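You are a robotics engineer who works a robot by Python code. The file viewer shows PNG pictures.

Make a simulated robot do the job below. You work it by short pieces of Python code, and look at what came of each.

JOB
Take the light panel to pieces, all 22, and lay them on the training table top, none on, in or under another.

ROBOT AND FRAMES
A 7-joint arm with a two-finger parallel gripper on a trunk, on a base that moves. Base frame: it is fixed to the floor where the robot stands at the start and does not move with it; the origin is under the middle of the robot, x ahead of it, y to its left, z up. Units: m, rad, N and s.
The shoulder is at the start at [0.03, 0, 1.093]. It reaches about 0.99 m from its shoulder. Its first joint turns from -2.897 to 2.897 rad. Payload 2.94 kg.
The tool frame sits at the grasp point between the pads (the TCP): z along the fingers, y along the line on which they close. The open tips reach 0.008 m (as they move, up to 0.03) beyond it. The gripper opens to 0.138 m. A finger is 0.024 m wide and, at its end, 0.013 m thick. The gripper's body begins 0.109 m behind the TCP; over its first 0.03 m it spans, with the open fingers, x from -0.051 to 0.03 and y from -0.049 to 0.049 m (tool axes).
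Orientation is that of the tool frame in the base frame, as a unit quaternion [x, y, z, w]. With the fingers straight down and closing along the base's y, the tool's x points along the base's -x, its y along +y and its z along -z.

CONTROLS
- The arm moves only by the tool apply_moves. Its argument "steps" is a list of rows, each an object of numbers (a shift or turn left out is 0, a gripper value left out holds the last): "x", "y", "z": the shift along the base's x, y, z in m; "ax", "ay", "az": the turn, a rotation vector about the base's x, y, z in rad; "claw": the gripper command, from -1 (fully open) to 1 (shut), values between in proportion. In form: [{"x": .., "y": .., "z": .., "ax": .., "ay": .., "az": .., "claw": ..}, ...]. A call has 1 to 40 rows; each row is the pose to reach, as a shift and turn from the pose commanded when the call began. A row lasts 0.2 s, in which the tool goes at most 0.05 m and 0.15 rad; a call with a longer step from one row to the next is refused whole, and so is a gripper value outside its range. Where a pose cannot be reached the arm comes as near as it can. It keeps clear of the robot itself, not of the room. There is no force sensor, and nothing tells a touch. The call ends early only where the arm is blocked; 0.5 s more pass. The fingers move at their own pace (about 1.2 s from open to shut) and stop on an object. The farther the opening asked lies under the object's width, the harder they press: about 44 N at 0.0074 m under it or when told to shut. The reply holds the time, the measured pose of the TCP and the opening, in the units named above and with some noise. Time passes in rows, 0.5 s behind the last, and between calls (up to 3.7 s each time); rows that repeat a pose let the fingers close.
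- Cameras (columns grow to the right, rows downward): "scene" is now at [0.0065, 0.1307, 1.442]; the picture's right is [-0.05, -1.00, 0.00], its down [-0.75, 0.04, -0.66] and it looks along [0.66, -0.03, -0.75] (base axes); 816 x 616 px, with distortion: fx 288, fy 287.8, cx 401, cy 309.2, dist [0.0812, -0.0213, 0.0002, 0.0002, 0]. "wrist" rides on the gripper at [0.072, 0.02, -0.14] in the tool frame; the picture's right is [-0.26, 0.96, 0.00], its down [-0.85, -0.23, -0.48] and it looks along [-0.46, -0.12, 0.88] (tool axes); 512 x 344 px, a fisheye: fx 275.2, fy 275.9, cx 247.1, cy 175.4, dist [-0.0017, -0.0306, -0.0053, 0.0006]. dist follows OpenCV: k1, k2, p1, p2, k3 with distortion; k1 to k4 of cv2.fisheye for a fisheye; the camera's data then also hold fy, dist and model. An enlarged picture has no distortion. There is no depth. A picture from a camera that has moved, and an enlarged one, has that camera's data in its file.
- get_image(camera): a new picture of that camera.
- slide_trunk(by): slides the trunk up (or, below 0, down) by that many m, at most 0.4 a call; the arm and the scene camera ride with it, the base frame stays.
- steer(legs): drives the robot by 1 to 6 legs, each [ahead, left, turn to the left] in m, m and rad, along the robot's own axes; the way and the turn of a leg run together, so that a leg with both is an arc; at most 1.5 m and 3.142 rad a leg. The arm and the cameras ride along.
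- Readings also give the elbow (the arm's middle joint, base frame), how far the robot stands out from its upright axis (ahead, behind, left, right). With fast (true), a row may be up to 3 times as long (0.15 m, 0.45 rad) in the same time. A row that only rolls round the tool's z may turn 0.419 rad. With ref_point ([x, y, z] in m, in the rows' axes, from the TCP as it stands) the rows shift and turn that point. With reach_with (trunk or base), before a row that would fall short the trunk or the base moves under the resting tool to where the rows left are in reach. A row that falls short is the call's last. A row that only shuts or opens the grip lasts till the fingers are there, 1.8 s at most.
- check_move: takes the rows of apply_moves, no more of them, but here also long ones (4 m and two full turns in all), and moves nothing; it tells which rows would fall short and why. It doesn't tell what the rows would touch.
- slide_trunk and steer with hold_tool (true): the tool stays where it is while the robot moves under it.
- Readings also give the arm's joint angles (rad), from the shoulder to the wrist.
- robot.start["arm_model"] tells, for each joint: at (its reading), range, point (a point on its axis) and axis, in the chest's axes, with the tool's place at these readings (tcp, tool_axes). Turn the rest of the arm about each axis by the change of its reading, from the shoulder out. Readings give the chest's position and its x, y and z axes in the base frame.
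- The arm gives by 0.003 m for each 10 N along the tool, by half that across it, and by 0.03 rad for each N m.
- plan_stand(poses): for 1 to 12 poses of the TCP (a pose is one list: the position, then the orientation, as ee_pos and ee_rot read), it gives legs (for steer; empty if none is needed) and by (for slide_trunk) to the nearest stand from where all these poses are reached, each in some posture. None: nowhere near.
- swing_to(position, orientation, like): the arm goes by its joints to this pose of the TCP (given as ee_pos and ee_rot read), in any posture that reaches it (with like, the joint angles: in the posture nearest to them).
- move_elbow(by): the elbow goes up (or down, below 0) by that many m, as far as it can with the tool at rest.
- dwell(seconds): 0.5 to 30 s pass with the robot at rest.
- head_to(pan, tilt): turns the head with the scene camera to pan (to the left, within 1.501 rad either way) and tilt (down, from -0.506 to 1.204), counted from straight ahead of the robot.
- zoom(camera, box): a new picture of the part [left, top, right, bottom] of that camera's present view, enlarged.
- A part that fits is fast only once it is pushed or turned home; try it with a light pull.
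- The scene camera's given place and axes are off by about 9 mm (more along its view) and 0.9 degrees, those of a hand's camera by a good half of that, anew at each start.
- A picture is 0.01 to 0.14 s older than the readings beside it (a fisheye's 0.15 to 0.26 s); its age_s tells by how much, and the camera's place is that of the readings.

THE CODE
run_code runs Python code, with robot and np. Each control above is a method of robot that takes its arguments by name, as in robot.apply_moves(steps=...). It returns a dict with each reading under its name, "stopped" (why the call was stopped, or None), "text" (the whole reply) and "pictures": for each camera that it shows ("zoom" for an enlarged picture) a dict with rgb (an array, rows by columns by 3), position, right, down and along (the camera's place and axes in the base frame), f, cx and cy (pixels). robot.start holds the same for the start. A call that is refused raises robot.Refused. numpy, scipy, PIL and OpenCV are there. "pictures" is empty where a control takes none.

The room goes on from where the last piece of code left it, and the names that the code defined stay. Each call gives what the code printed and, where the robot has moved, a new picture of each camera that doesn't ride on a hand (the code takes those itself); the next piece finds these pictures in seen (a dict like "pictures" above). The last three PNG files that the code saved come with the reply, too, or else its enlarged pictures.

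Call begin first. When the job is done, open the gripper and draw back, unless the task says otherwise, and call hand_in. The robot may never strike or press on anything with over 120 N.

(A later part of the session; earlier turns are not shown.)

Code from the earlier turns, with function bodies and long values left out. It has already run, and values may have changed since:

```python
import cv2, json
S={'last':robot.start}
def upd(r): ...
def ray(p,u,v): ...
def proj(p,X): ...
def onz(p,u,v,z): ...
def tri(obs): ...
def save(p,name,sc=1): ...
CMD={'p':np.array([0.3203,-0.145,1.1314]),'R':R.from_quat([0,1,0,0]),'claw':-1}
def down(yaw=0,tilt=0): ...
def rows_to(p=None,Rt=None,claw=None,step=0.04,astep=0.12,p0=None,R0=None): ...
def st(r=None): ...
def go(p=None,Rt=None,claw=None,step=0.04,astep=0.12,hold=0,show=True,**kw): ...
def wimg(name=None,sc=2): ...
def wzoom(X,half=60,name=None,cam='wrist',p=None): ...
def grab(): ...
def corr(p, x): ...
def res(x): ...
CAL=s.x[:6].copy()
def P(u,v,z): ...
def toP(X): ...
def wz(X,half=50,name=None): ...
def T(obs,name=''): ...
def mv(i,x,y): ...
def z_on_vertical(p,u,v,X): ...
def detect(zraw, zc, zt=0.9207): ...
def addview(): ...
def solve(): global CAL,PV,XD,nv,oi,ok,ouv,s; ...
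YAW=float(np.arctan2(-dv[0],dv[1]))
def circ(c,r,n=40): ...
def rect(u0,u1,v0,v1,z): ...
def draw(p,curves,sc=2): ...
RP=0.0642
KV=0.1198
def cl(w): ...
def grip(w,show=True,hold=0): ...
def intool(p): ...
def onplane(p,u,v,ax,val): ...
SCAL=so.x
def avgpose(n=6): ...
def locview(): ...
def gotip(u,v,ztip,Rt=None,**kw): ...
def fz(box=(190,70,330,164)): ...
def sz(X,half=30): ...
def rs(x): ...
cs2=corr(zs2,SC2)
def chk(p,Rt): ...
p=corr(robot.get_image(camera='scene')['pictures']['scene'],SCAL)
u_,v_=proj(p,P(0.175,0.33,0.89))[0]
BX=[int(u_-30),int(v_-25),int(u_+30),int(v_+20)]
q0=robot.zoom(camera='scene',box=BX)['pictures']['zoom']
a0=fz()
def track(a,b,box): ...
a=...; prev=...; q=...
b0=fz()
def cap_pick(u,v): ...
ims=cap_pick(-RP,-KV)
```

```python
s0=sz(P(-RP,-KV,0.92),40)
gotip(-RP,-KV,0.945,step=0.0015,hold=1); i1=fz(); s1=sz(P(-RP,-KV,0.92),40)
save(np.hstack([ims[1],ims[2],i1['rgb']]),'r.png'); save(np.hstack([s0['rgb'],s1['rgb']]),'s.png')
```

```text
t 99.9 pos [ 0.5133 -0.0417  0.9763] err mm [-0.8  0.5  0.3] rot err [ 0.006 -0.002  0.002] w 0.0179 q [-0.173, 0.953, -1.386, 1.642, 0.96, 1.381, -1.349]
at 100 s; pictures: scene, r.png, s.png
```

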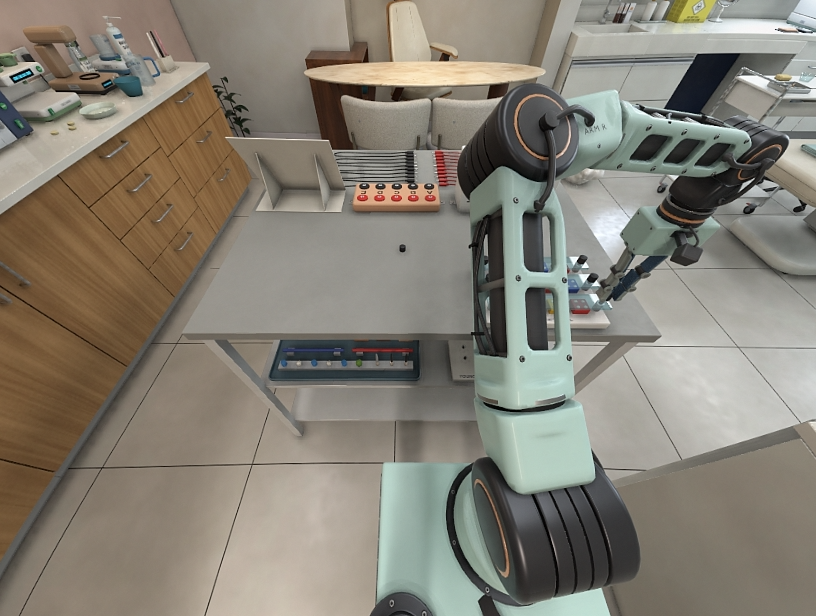

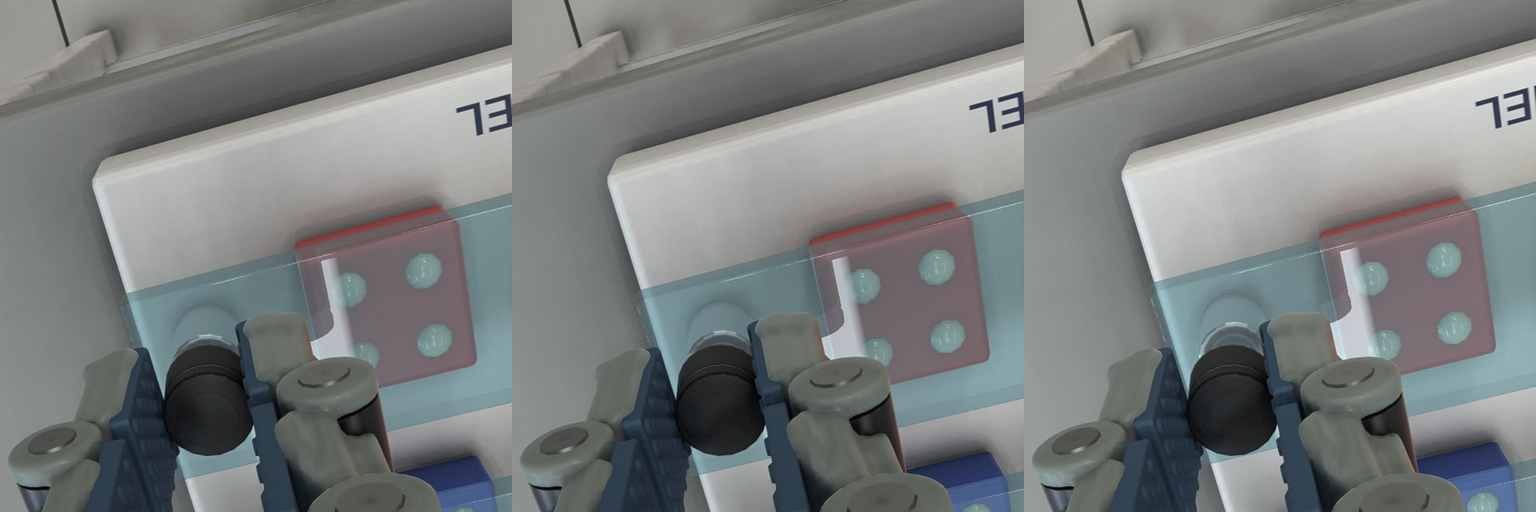

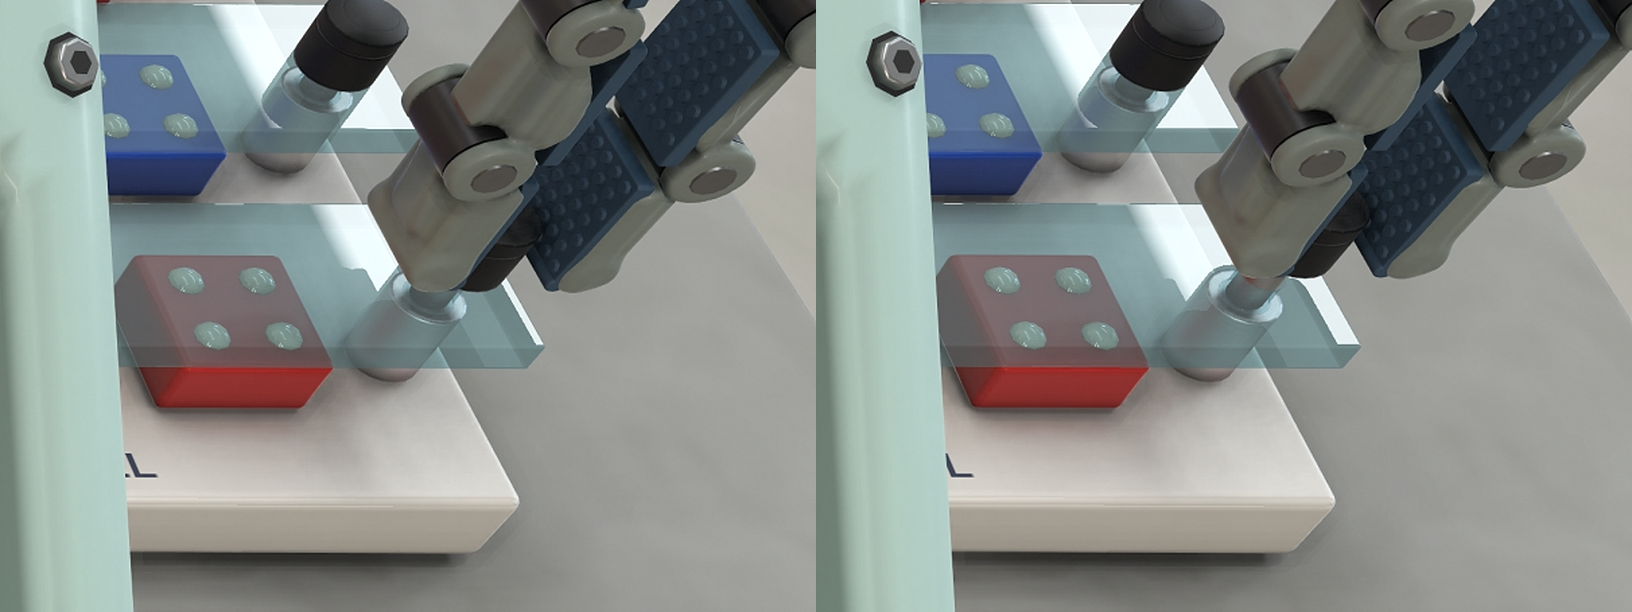

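```python
def cap_place(u,v):
    c=toP(CMD['p'])
    gotip(c[0],c[1],0.957,step=0.003,show=False)
    gotip(c[0],c[1],0.985,step=0.02,show=False)
    i0=fz()['rgb']; print('held w',S['last']['gripper_width'])
    assert S['last']['gripper_width']>0.0168
    gotip(u,v,0.985,show=False)
    gotip(u,v,0.895,step=0.025,show=False)
    gotip(u,v,0.8818,step=0.003,hold=1)
    grip(0.036,hold=1,show=False)
    gotip(u,v,0.915,step=0.012,show=False)
    i1=fz()['rgb']
    gotip(u,v,0.985,show=False)
    return [i0,i1]
def cap_pick(u,v):
    gotip(u,v,0.985,down(YAW),claw=cl(0.036),show=False)
    gotip(u,v,0.957,step=0.02,hold=2,show=False)
    z=wz(P(u,v,0.94),55)
    cur=[(circ(P(u,v,0.9475),0.009),(255,0,0)),(circ(P(u,v,0.9325),0.009),(255,0,0))]
    i0=draw(z,cur,1)
    gotip(u,v,0.9365,step=0.008,hold=1,show=False)
    grip(0.024,show=False); r=grip(0.015,hold=2)
    i1=fz()['rgb']
    gotip(u,v,0.944,step=0.0015,hold=1)
    i2=fz()['rgb']
    return [i0,i1,i2]
def mosaic(ims,name='r.png',n=3):
    ims=[i['rgb'] if isinstance(i,dict) else i for i in ims]
    while len(ims)%n: ims.append(np.zeros_like(ims[0]))
    save(np.vstack([np.hstack(ims[i:i+n]) for i in range(0,len(ims),n)]),name)
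a=cap_place(0.175,0.28)
b=cap_pick(0,KV)
mosaic(b+a)
```

```text
held w 0.0179
t 107.2 pos [0.6916 0.3879 0.9139] err mm [-1.6  0.   1.1] rot err [ 0.002 -0.006  0.004] w 0.0179 q [-0.611, 1.258, -1.286, 1.009, 1.159, 1.504, -0.339]
asked 0.015 got 0.0179
t 116.8 pos [0.5427 0.203  0.9748] err mm [-0.4 -1.1 -0.2] rot err [ 0.002 -0.004  0.004] w 0.0179 q [-0.782, 0.962, -1.484, 1.792, 0.99, 1.372, -0.925]
at 117 s; pictures: scene, r.png
```

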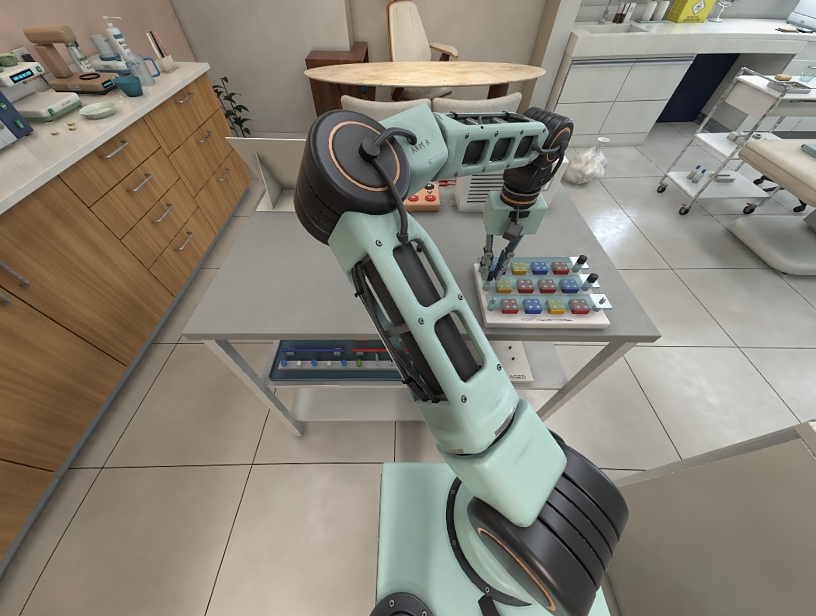

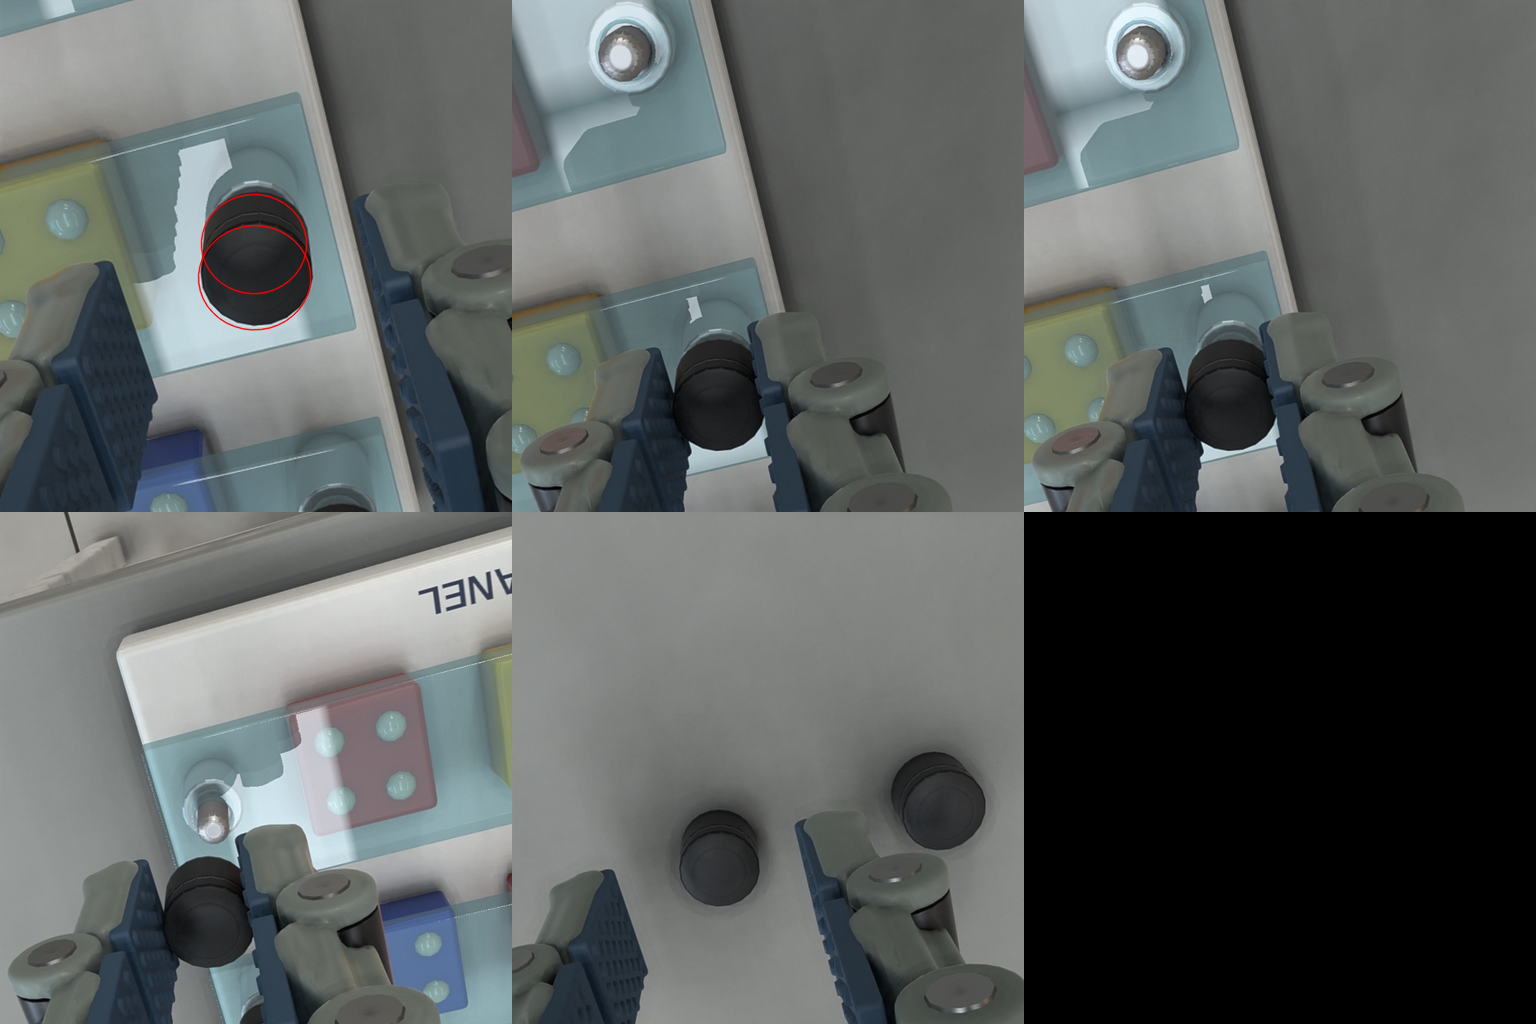

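```python
a=cap_place(0.175,0.23)
b=cap_pick(0,-KV)
mosaic(b+a)
```

```text
held w 0.0179
t 123.1 pos [0.6998 0.3374 0.9132] err mm [-0.6 -1.   0.4] rot err [ 0.002 -0.004  0.002] w 0.0179 q [-0.55, 1.243, -1.278, 1.042, 1.143, 1.492, -0.428]
asked 0.015 got 0.018
t 132.9 pos [ 0.5769 -0.0337  0.9739] err mm [-0.7 -0.7 -1.1] rot err [ 0.002 -0.004  0.004] w 0.018 q [-0.117, 1.031, -1.333, 1.424, 1.004, 1.443, -1.208]
at 133 s; pictures: scene, r.png
```

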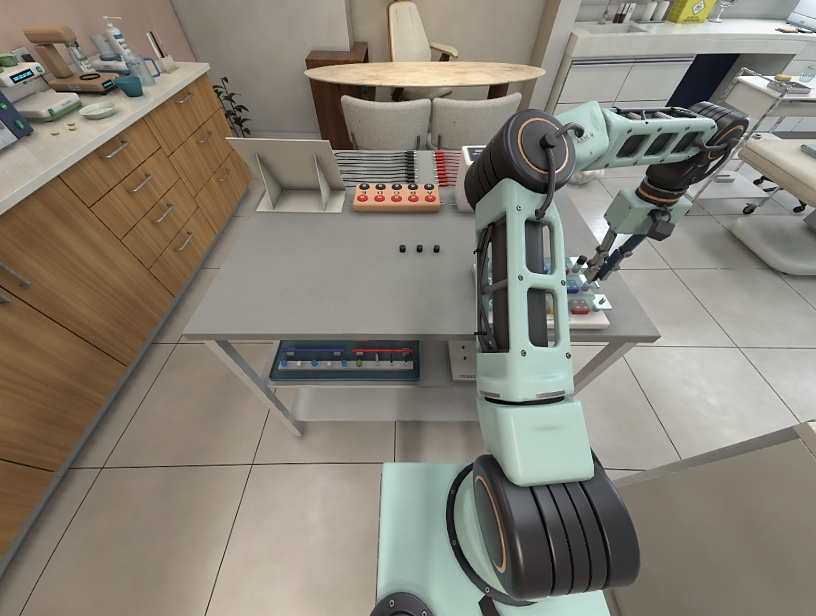

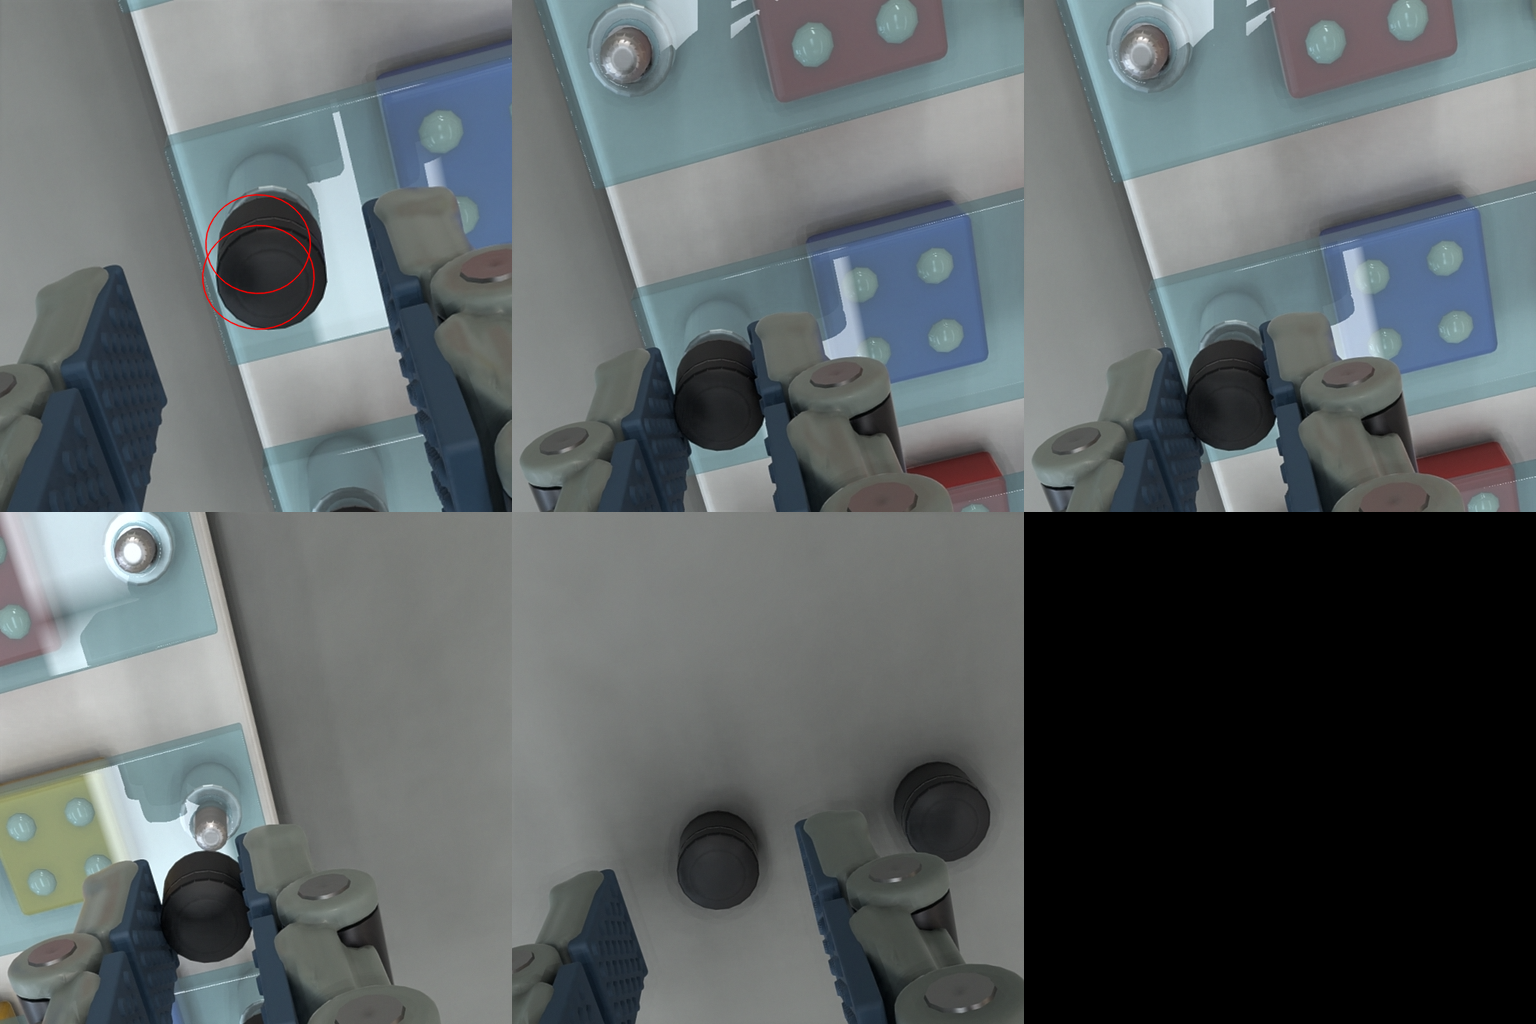

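```python
a=cap_place(0.175,0.18)
b=cap_pick(RP,KV)
mosaic(b+a)
```

```text
held w 0.018
t 139.9 pos [0.7068 0.2889 0.9141] err mm [-0.8 -0.   1.3] rot err [ 0.002 -0.002  0.002] w 0.018 q [-0.468, 1.234, -1.257, 1.04, 1.122, 1.485, -0.497]
asked 0.015 got 0.0182
t 148.8 pos [0.6059 0.2125 0.9749] err mm [-0.7 -0.9 -0.1] rot err [ 0.  0. -0.] w 0.0182 q [-0.641, 1.04, -1.412, 1.534, 1.031, 1.452, -0.815]
at 149 s; pictures: scene, r.png
```

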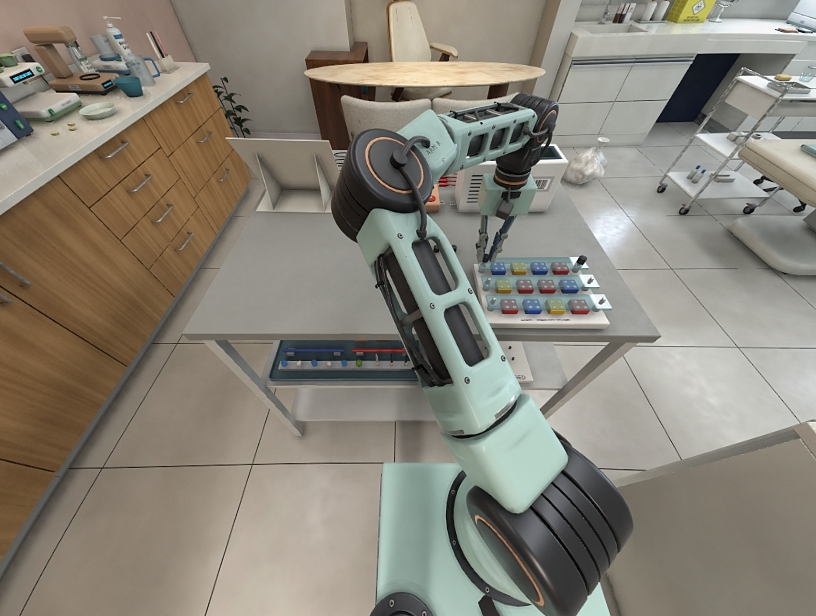

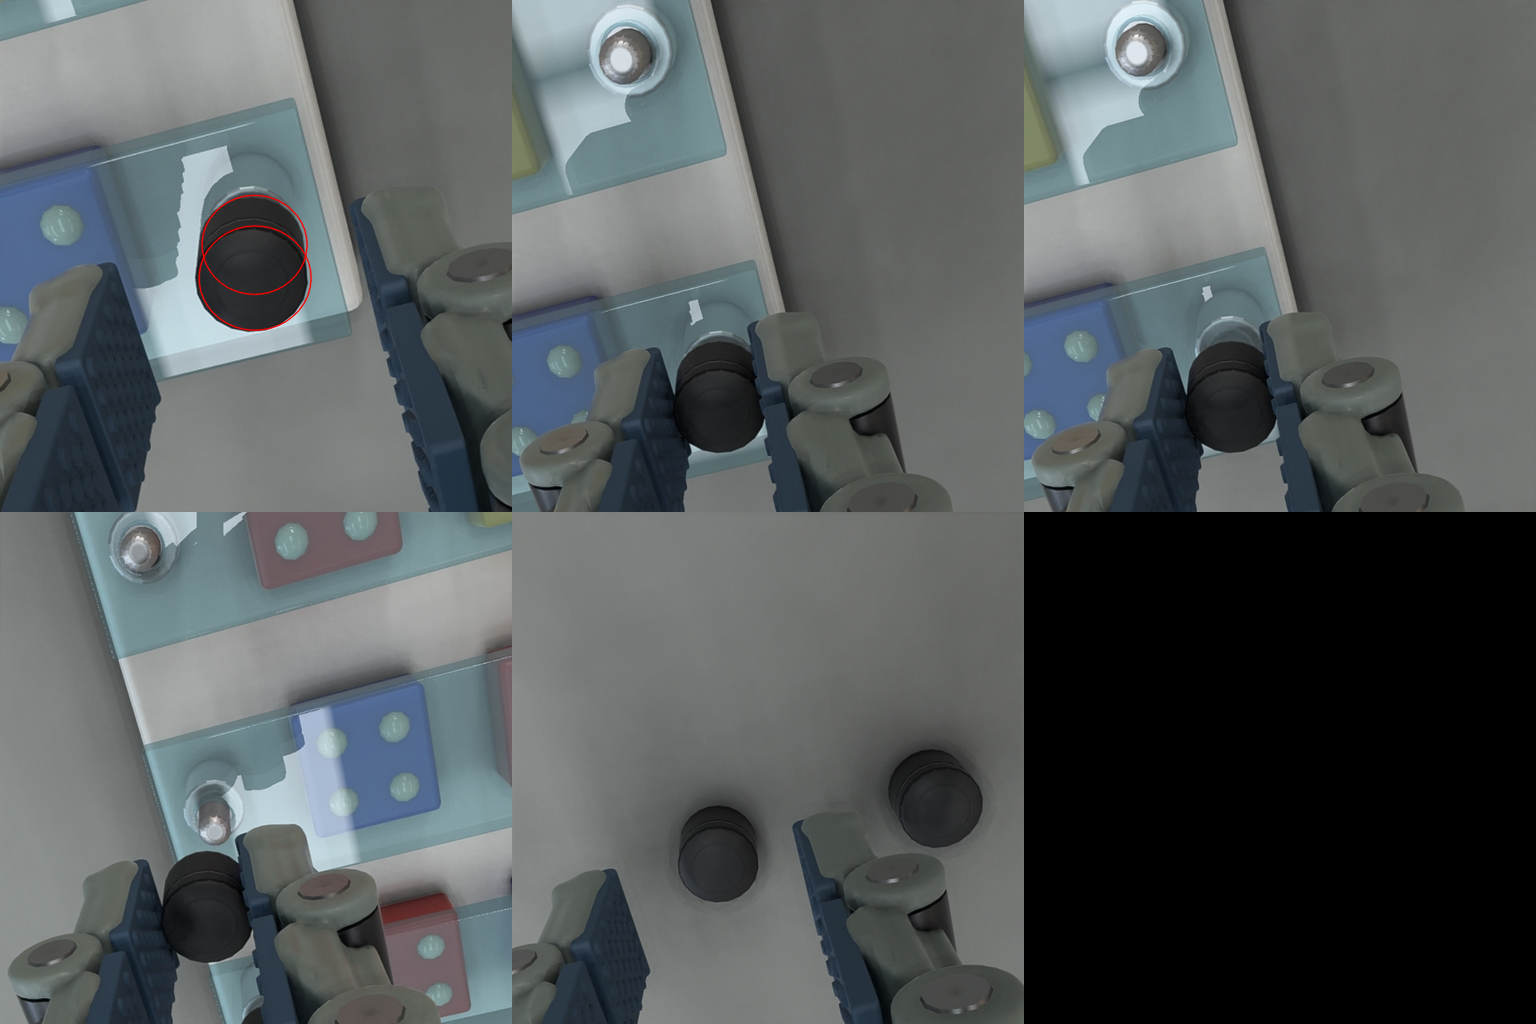

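```python
a=cap_place(0.175,0.13)
b=cap_pick(RP,-KV+0.0005)
mosaic(b+a)
```

```text
held w 0.0182
t 154.5 pos [0.7139 0.2378 0.9155] err mm [-0.9 -1.6  2.7] rot err [0.    0.    0.004] w 0.0182 q [-0.382, 1.241, -1.253, 1.026, 1.126, 1.485, -0.571]
asked 0.015 got 0.0179
t 164.3 pos [ 0.6421 -0.0221  0.9752] err mm [1.  1.1 0.2] rot err [0.004 0.    0.004] w 0.0179 q [-0.014, 1.119, -1.29, 1.129, 1.049, 1.538, -1.038]
at 164 s; pictures: scene, r.png
```

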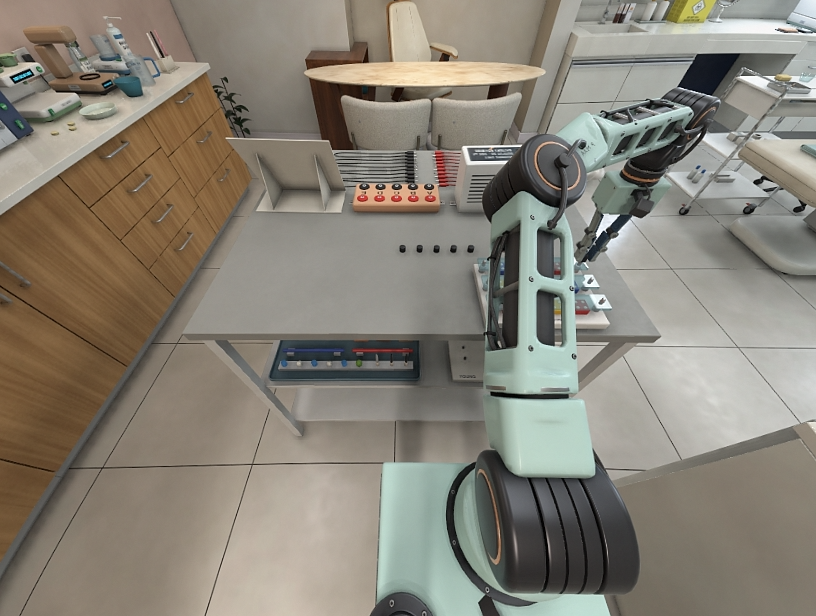

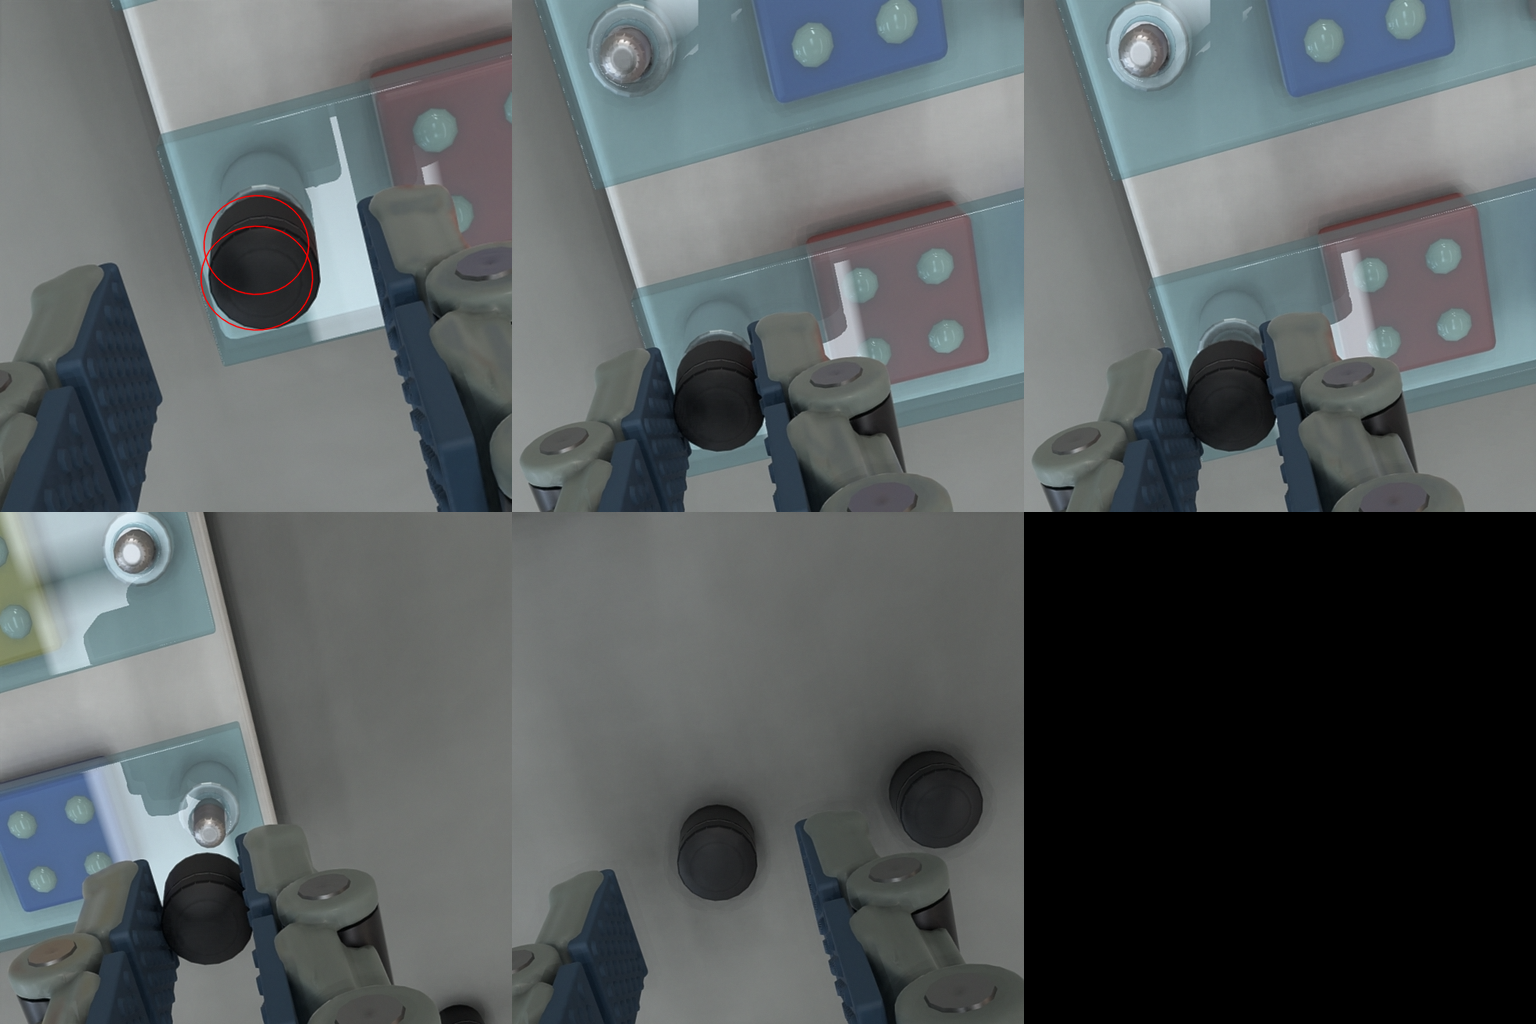

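```python
a=cap_place(0.175,0.08)
for z_ in (0.930,0.932,0.934):
    n=toP(onz(cs2,760,395,z_)); f=toP(onz(cs2,106,319,z_)); print(z_,n.round(4),f.round(4),(n[0]+f[0])/2,f[0]-n[0], z_on_vertical(cs2,752,407,onz(cs2,760,395,z_)))
RS=down(YAW+np.pi/2)
print(chk(P(-RP,0,1.0),RS))
gotip(-RP,0,0.985,RS,claw=cl(0.050),hold=1)
gotip(-RP,0,0.95,step=0.02,hold=3)
z=wz(P(-RP,0,0.93),100)
SW=0.021
cur=[(rect(u-SW,u+SW,-0.133,0.133,zz),c) for u in (-RP,0) for zz,c in ((0.9325,(255,0,0)),(0.9245,(0,0,255)))]
save(draw(z,cur),'r.png'); mosaic(a,'r2.png',2)
```

```text
held w 0.0179
t 170.5 pos [0.7213 0.1901 0.9133] err mm [-0.7  0.1  0.5] rot err [ 0.002 -0.002  0.004] w 0.0179 q [-0.284, 1.264, -1.269, 0.976, 1.152, 1.506, -0.632]
0.93 [-0.0832 -0.1341  0.93  ] [-0.0419  0.1322  0.93  ] -0.06251228715874288 0.04128857170907643 0.9225892081369724
0.932 [-0.0848 -0.1323  0.932 ] [-0.0437  0.133   0.932 ] -0.06421629819344653 0.041127636207452134 0.9246180940842587
0.934 [-0.0864 -0.1305  0.934 ] [-0.0454  0.1337  0.934 ] -0.06592030922815008 0.040966700705827745 0.9266469800315448
every row is in reach
t 176.9 pos [0.4954 0.0754 1.0159] err mm [-1.4 -0.9 -0.1] rot err [ 0.004 -0.001 -0.   ] w 0.049 q [-0.524, 0.621, -1.33, 1.827, 0.648, 1.227, -2.571]
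t 178.0 pos [0.497  0.0751 0.9797] err mm [ 0.2 -1.2 -1.3] rot err [ 0.001  0.002 -0.002] w 0.0497 q [-0.489, 0.663, -1.276, 1.874, 0.702, 1.155, -2.609]
at 178 s; pictures: scene, r.png, r2.png
```

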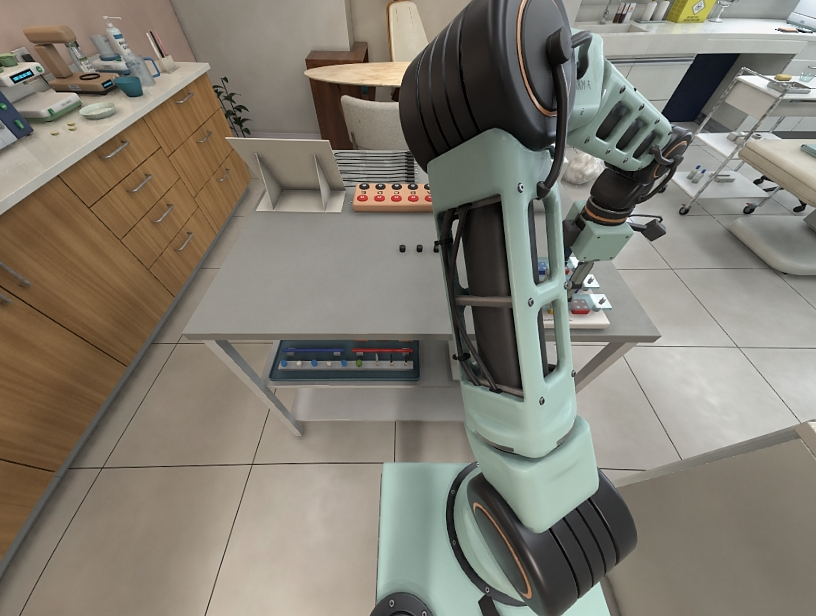

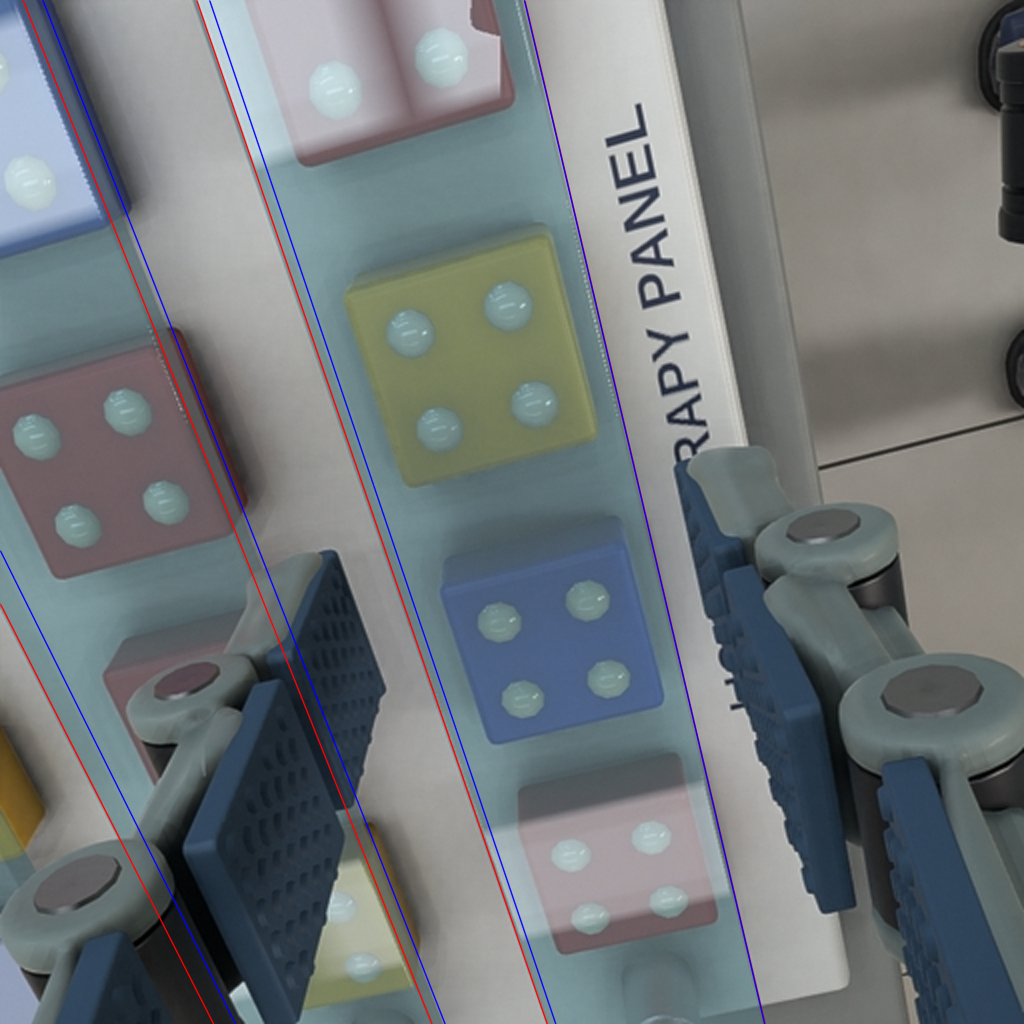

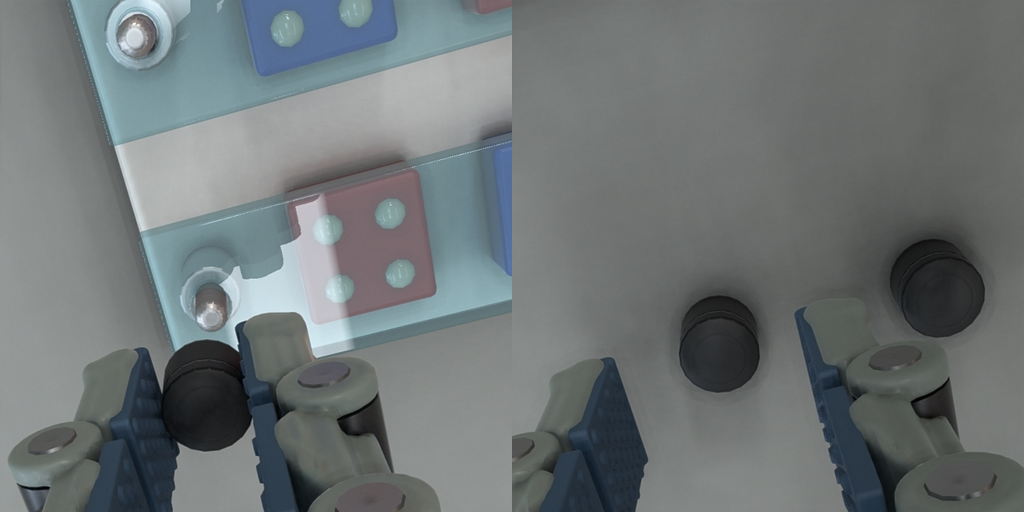

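```python
def fw(): return corr(robot.zoom(camera='wrist',box=[130,50,370,211])['pictures']['zoom'],CAL)
gotip(-RP,0,0.9253,step=0.006,hold=1)
i0=fw()
grip(0.037,hold=2)
i1=fw()
gotip(-RP,0,0.931,step=0.0015,hold=1)
i2=fw()
mosaic([i0,i1,i2]); w=wimg('w.png')
```

```text
t 179.4 pos [0.4965 0.0754 0.9562] err mm [-0.3 -0.9 -0.1] rot err [ 0.004  0.002 -0.002] w 0.0493 q [-0.466, 0.698, -1.241, 1.902, 0.747, 1.112, -2.641]
asked 0.037 got 0.0421
t 181.7 pos [0.4974 0.0756 0.9613] err mm [ 0.6 -0.7 -0.7] rot err [ 0.006  0.    -0.002] w 0.0421 q [-0.471, 0.689, -1.246, 1.895, 0.737, 1.121, -2.632]
at 182 s; pictures: scene, r.png, w.png
```

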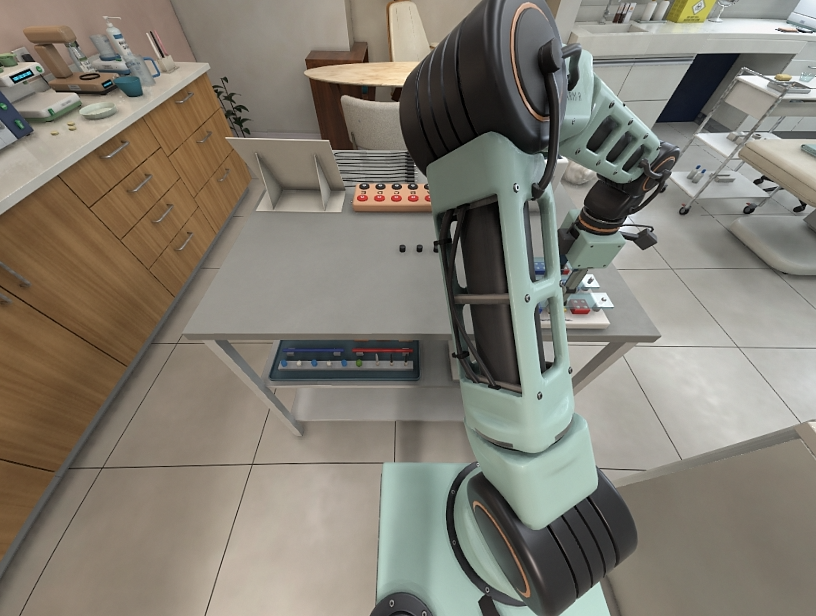

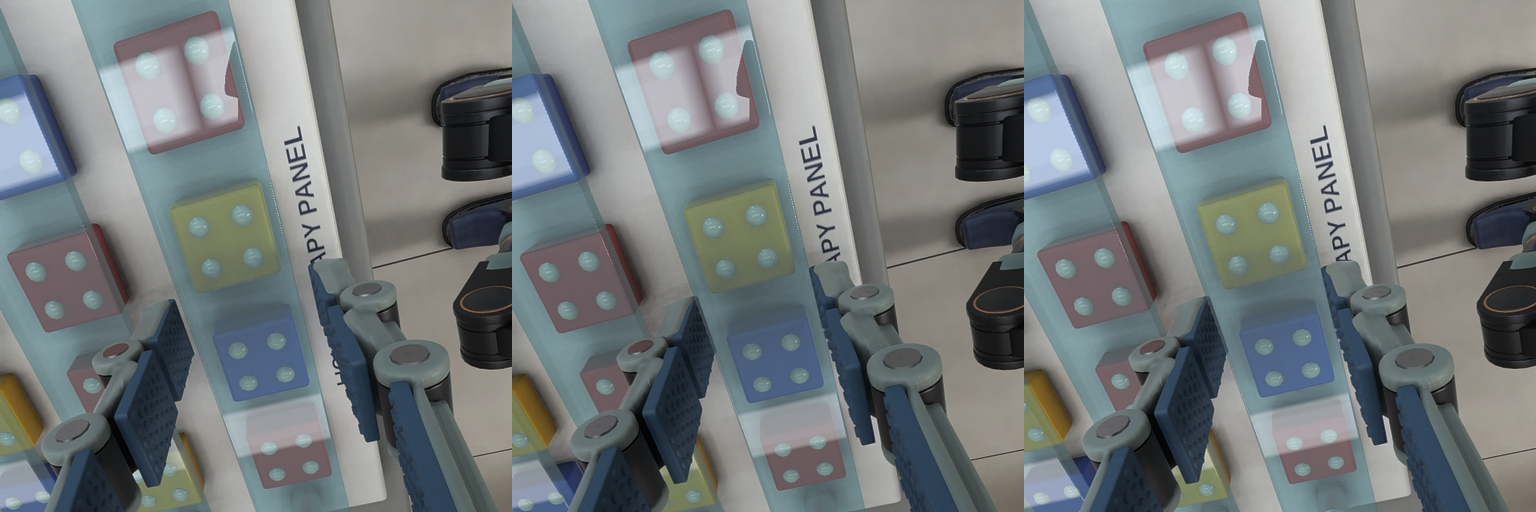

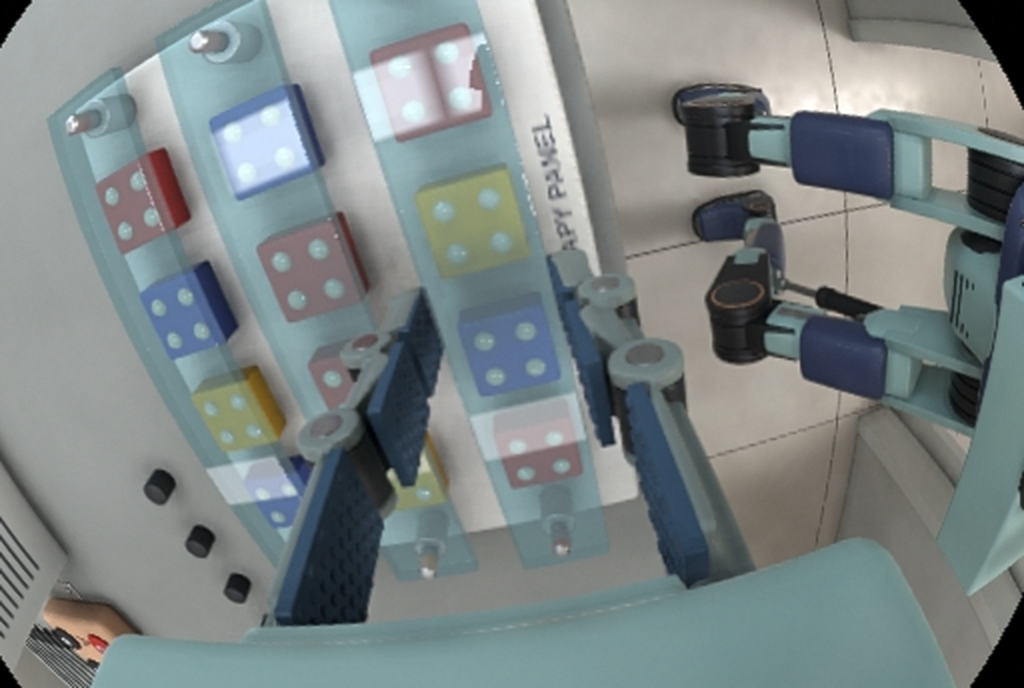

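```python
gotip(-RP,0,0.938,step=0.0015,hold=1)
s0=sz(P(-RP,-KV,0.92),45); i1=fw()
gotip(-RP,0,0.952,step=0.002,hold=1)
s1=sz(P(-RP,-KV,0.92),45); i2=fw()
mosaic([s0,s1],'s.png',2); w=wimg('w.png')
```

```text
t 183.0 pos [0.4967 0.075  0.9683] err mm [-0.1 -1.3 -0.7] rot err [ 0.    -0.003 -0.   ] w 0.0421 q [-0.48, 0.675, -1.257, 1.89, 0.723, 1.129, -2.623]
t 184.7 pos [0.497  0.0744 0.9842] err mm [ 0.2 -1.9  1.2] rot err [ 0.002 -0.001 -0.   ] w 0.0421 q [-0.492, 0.654, -1.278, 1.871, 0.691, 1.159, -2.601]
at 185 s; pictures: scene, s.png, w.png
```

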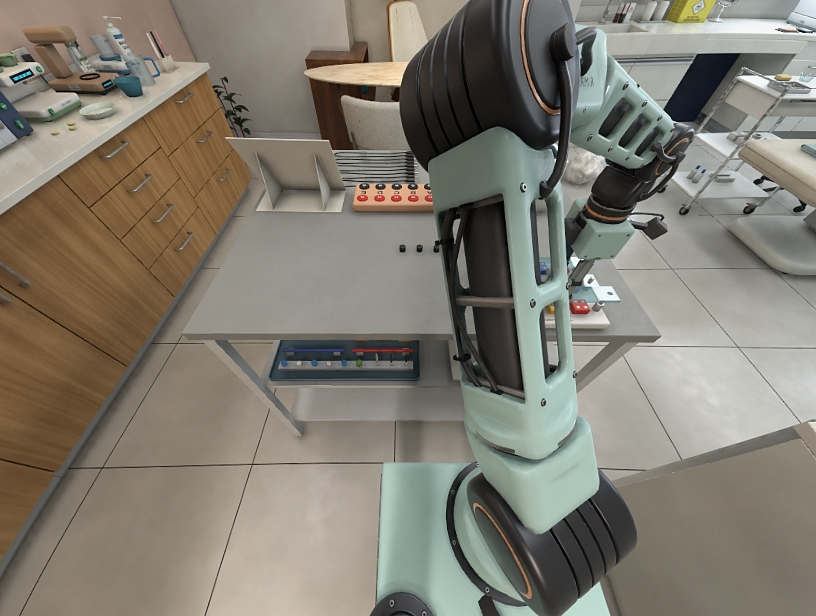

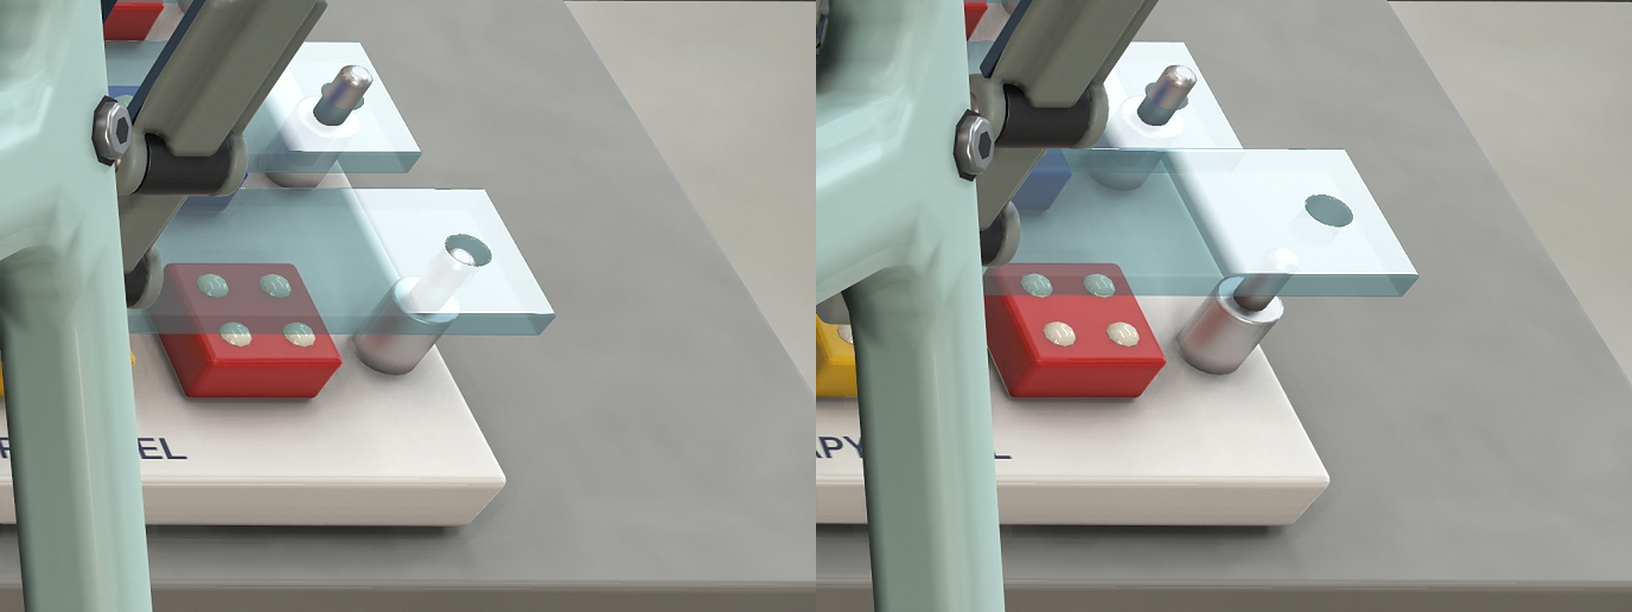

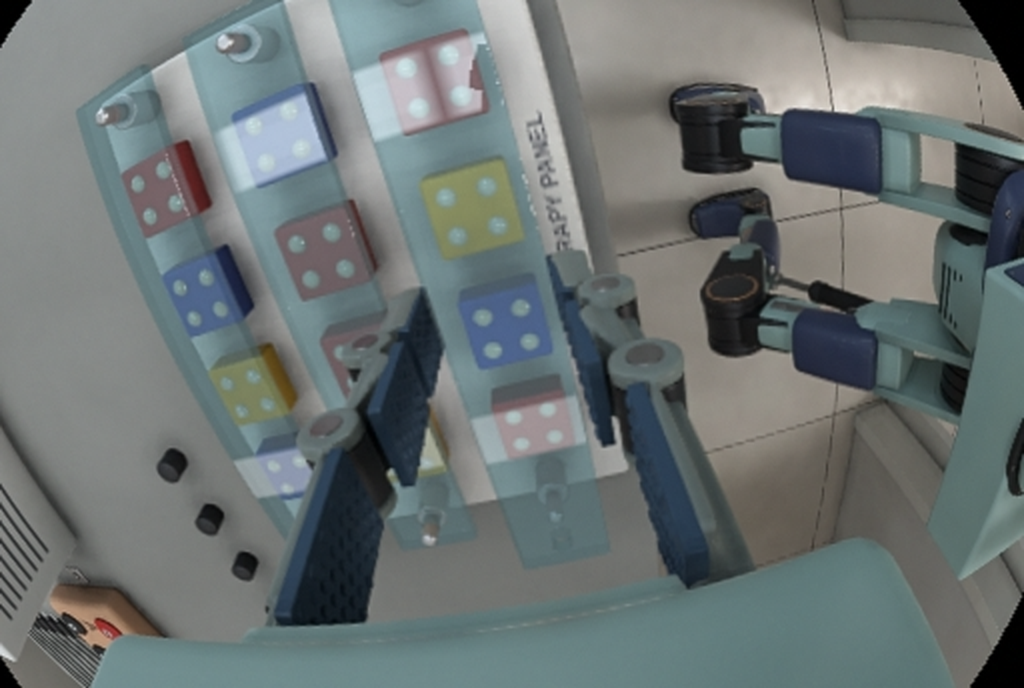

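```python
def strip_place(u,v):
    c=toP(CMD['p'])
    gotip(c[0],c[1],0.975,step=0.012,show=False)
    rows,_,_=rows_to(P(u,v,1.006),None,step=0.03); t=robot.check_move(steps=rows)['text']; assert 'every row' in t,t
    gotip(u,v,0.975,step=0.03,show=False)
    gotip(u,v,0.895,step=0.02,hold=1)
    print('elbow',S['last']['elbow'])
    i0=fw()
    gotip(u,v,0.8787,step=0.003,hold=1)
    i1=fw()
    grip(0.054,hold=1,show=False)
    gotip(u,v,0.91,step=0.01,show=False)
    i2=fw()
    gotip(u,v,0.985,show=False)
    return [i0,i1,i2]
a=strip_place(0.10,0.53); mosaic(a); w=wimg('w.png')
```

```text
t 190.8 pos [0.5835 0.6236 0.9255] err mm [ 0.6 -0.9 -0.5] rot err [ 0.004  0.002 -0.   ] w 0.0421 q [-0.925, 1.18, -1.079, 0.904, 0.963, 1.464, -1.41]
elbow [0.2573, 0.4934, 1.214]
t 192.3 pos [0.5823 0.6254 0.91  ] err mm [-0.6  0.9  0.3] rot err [ 0.004  0.002 -0.   ] w 0.0421 q [-0.929, 1.192, -1.066, 0.922, 0.965, 1.436, -1.417]
at 195 s; pictures: scene, r.png, w.png
```

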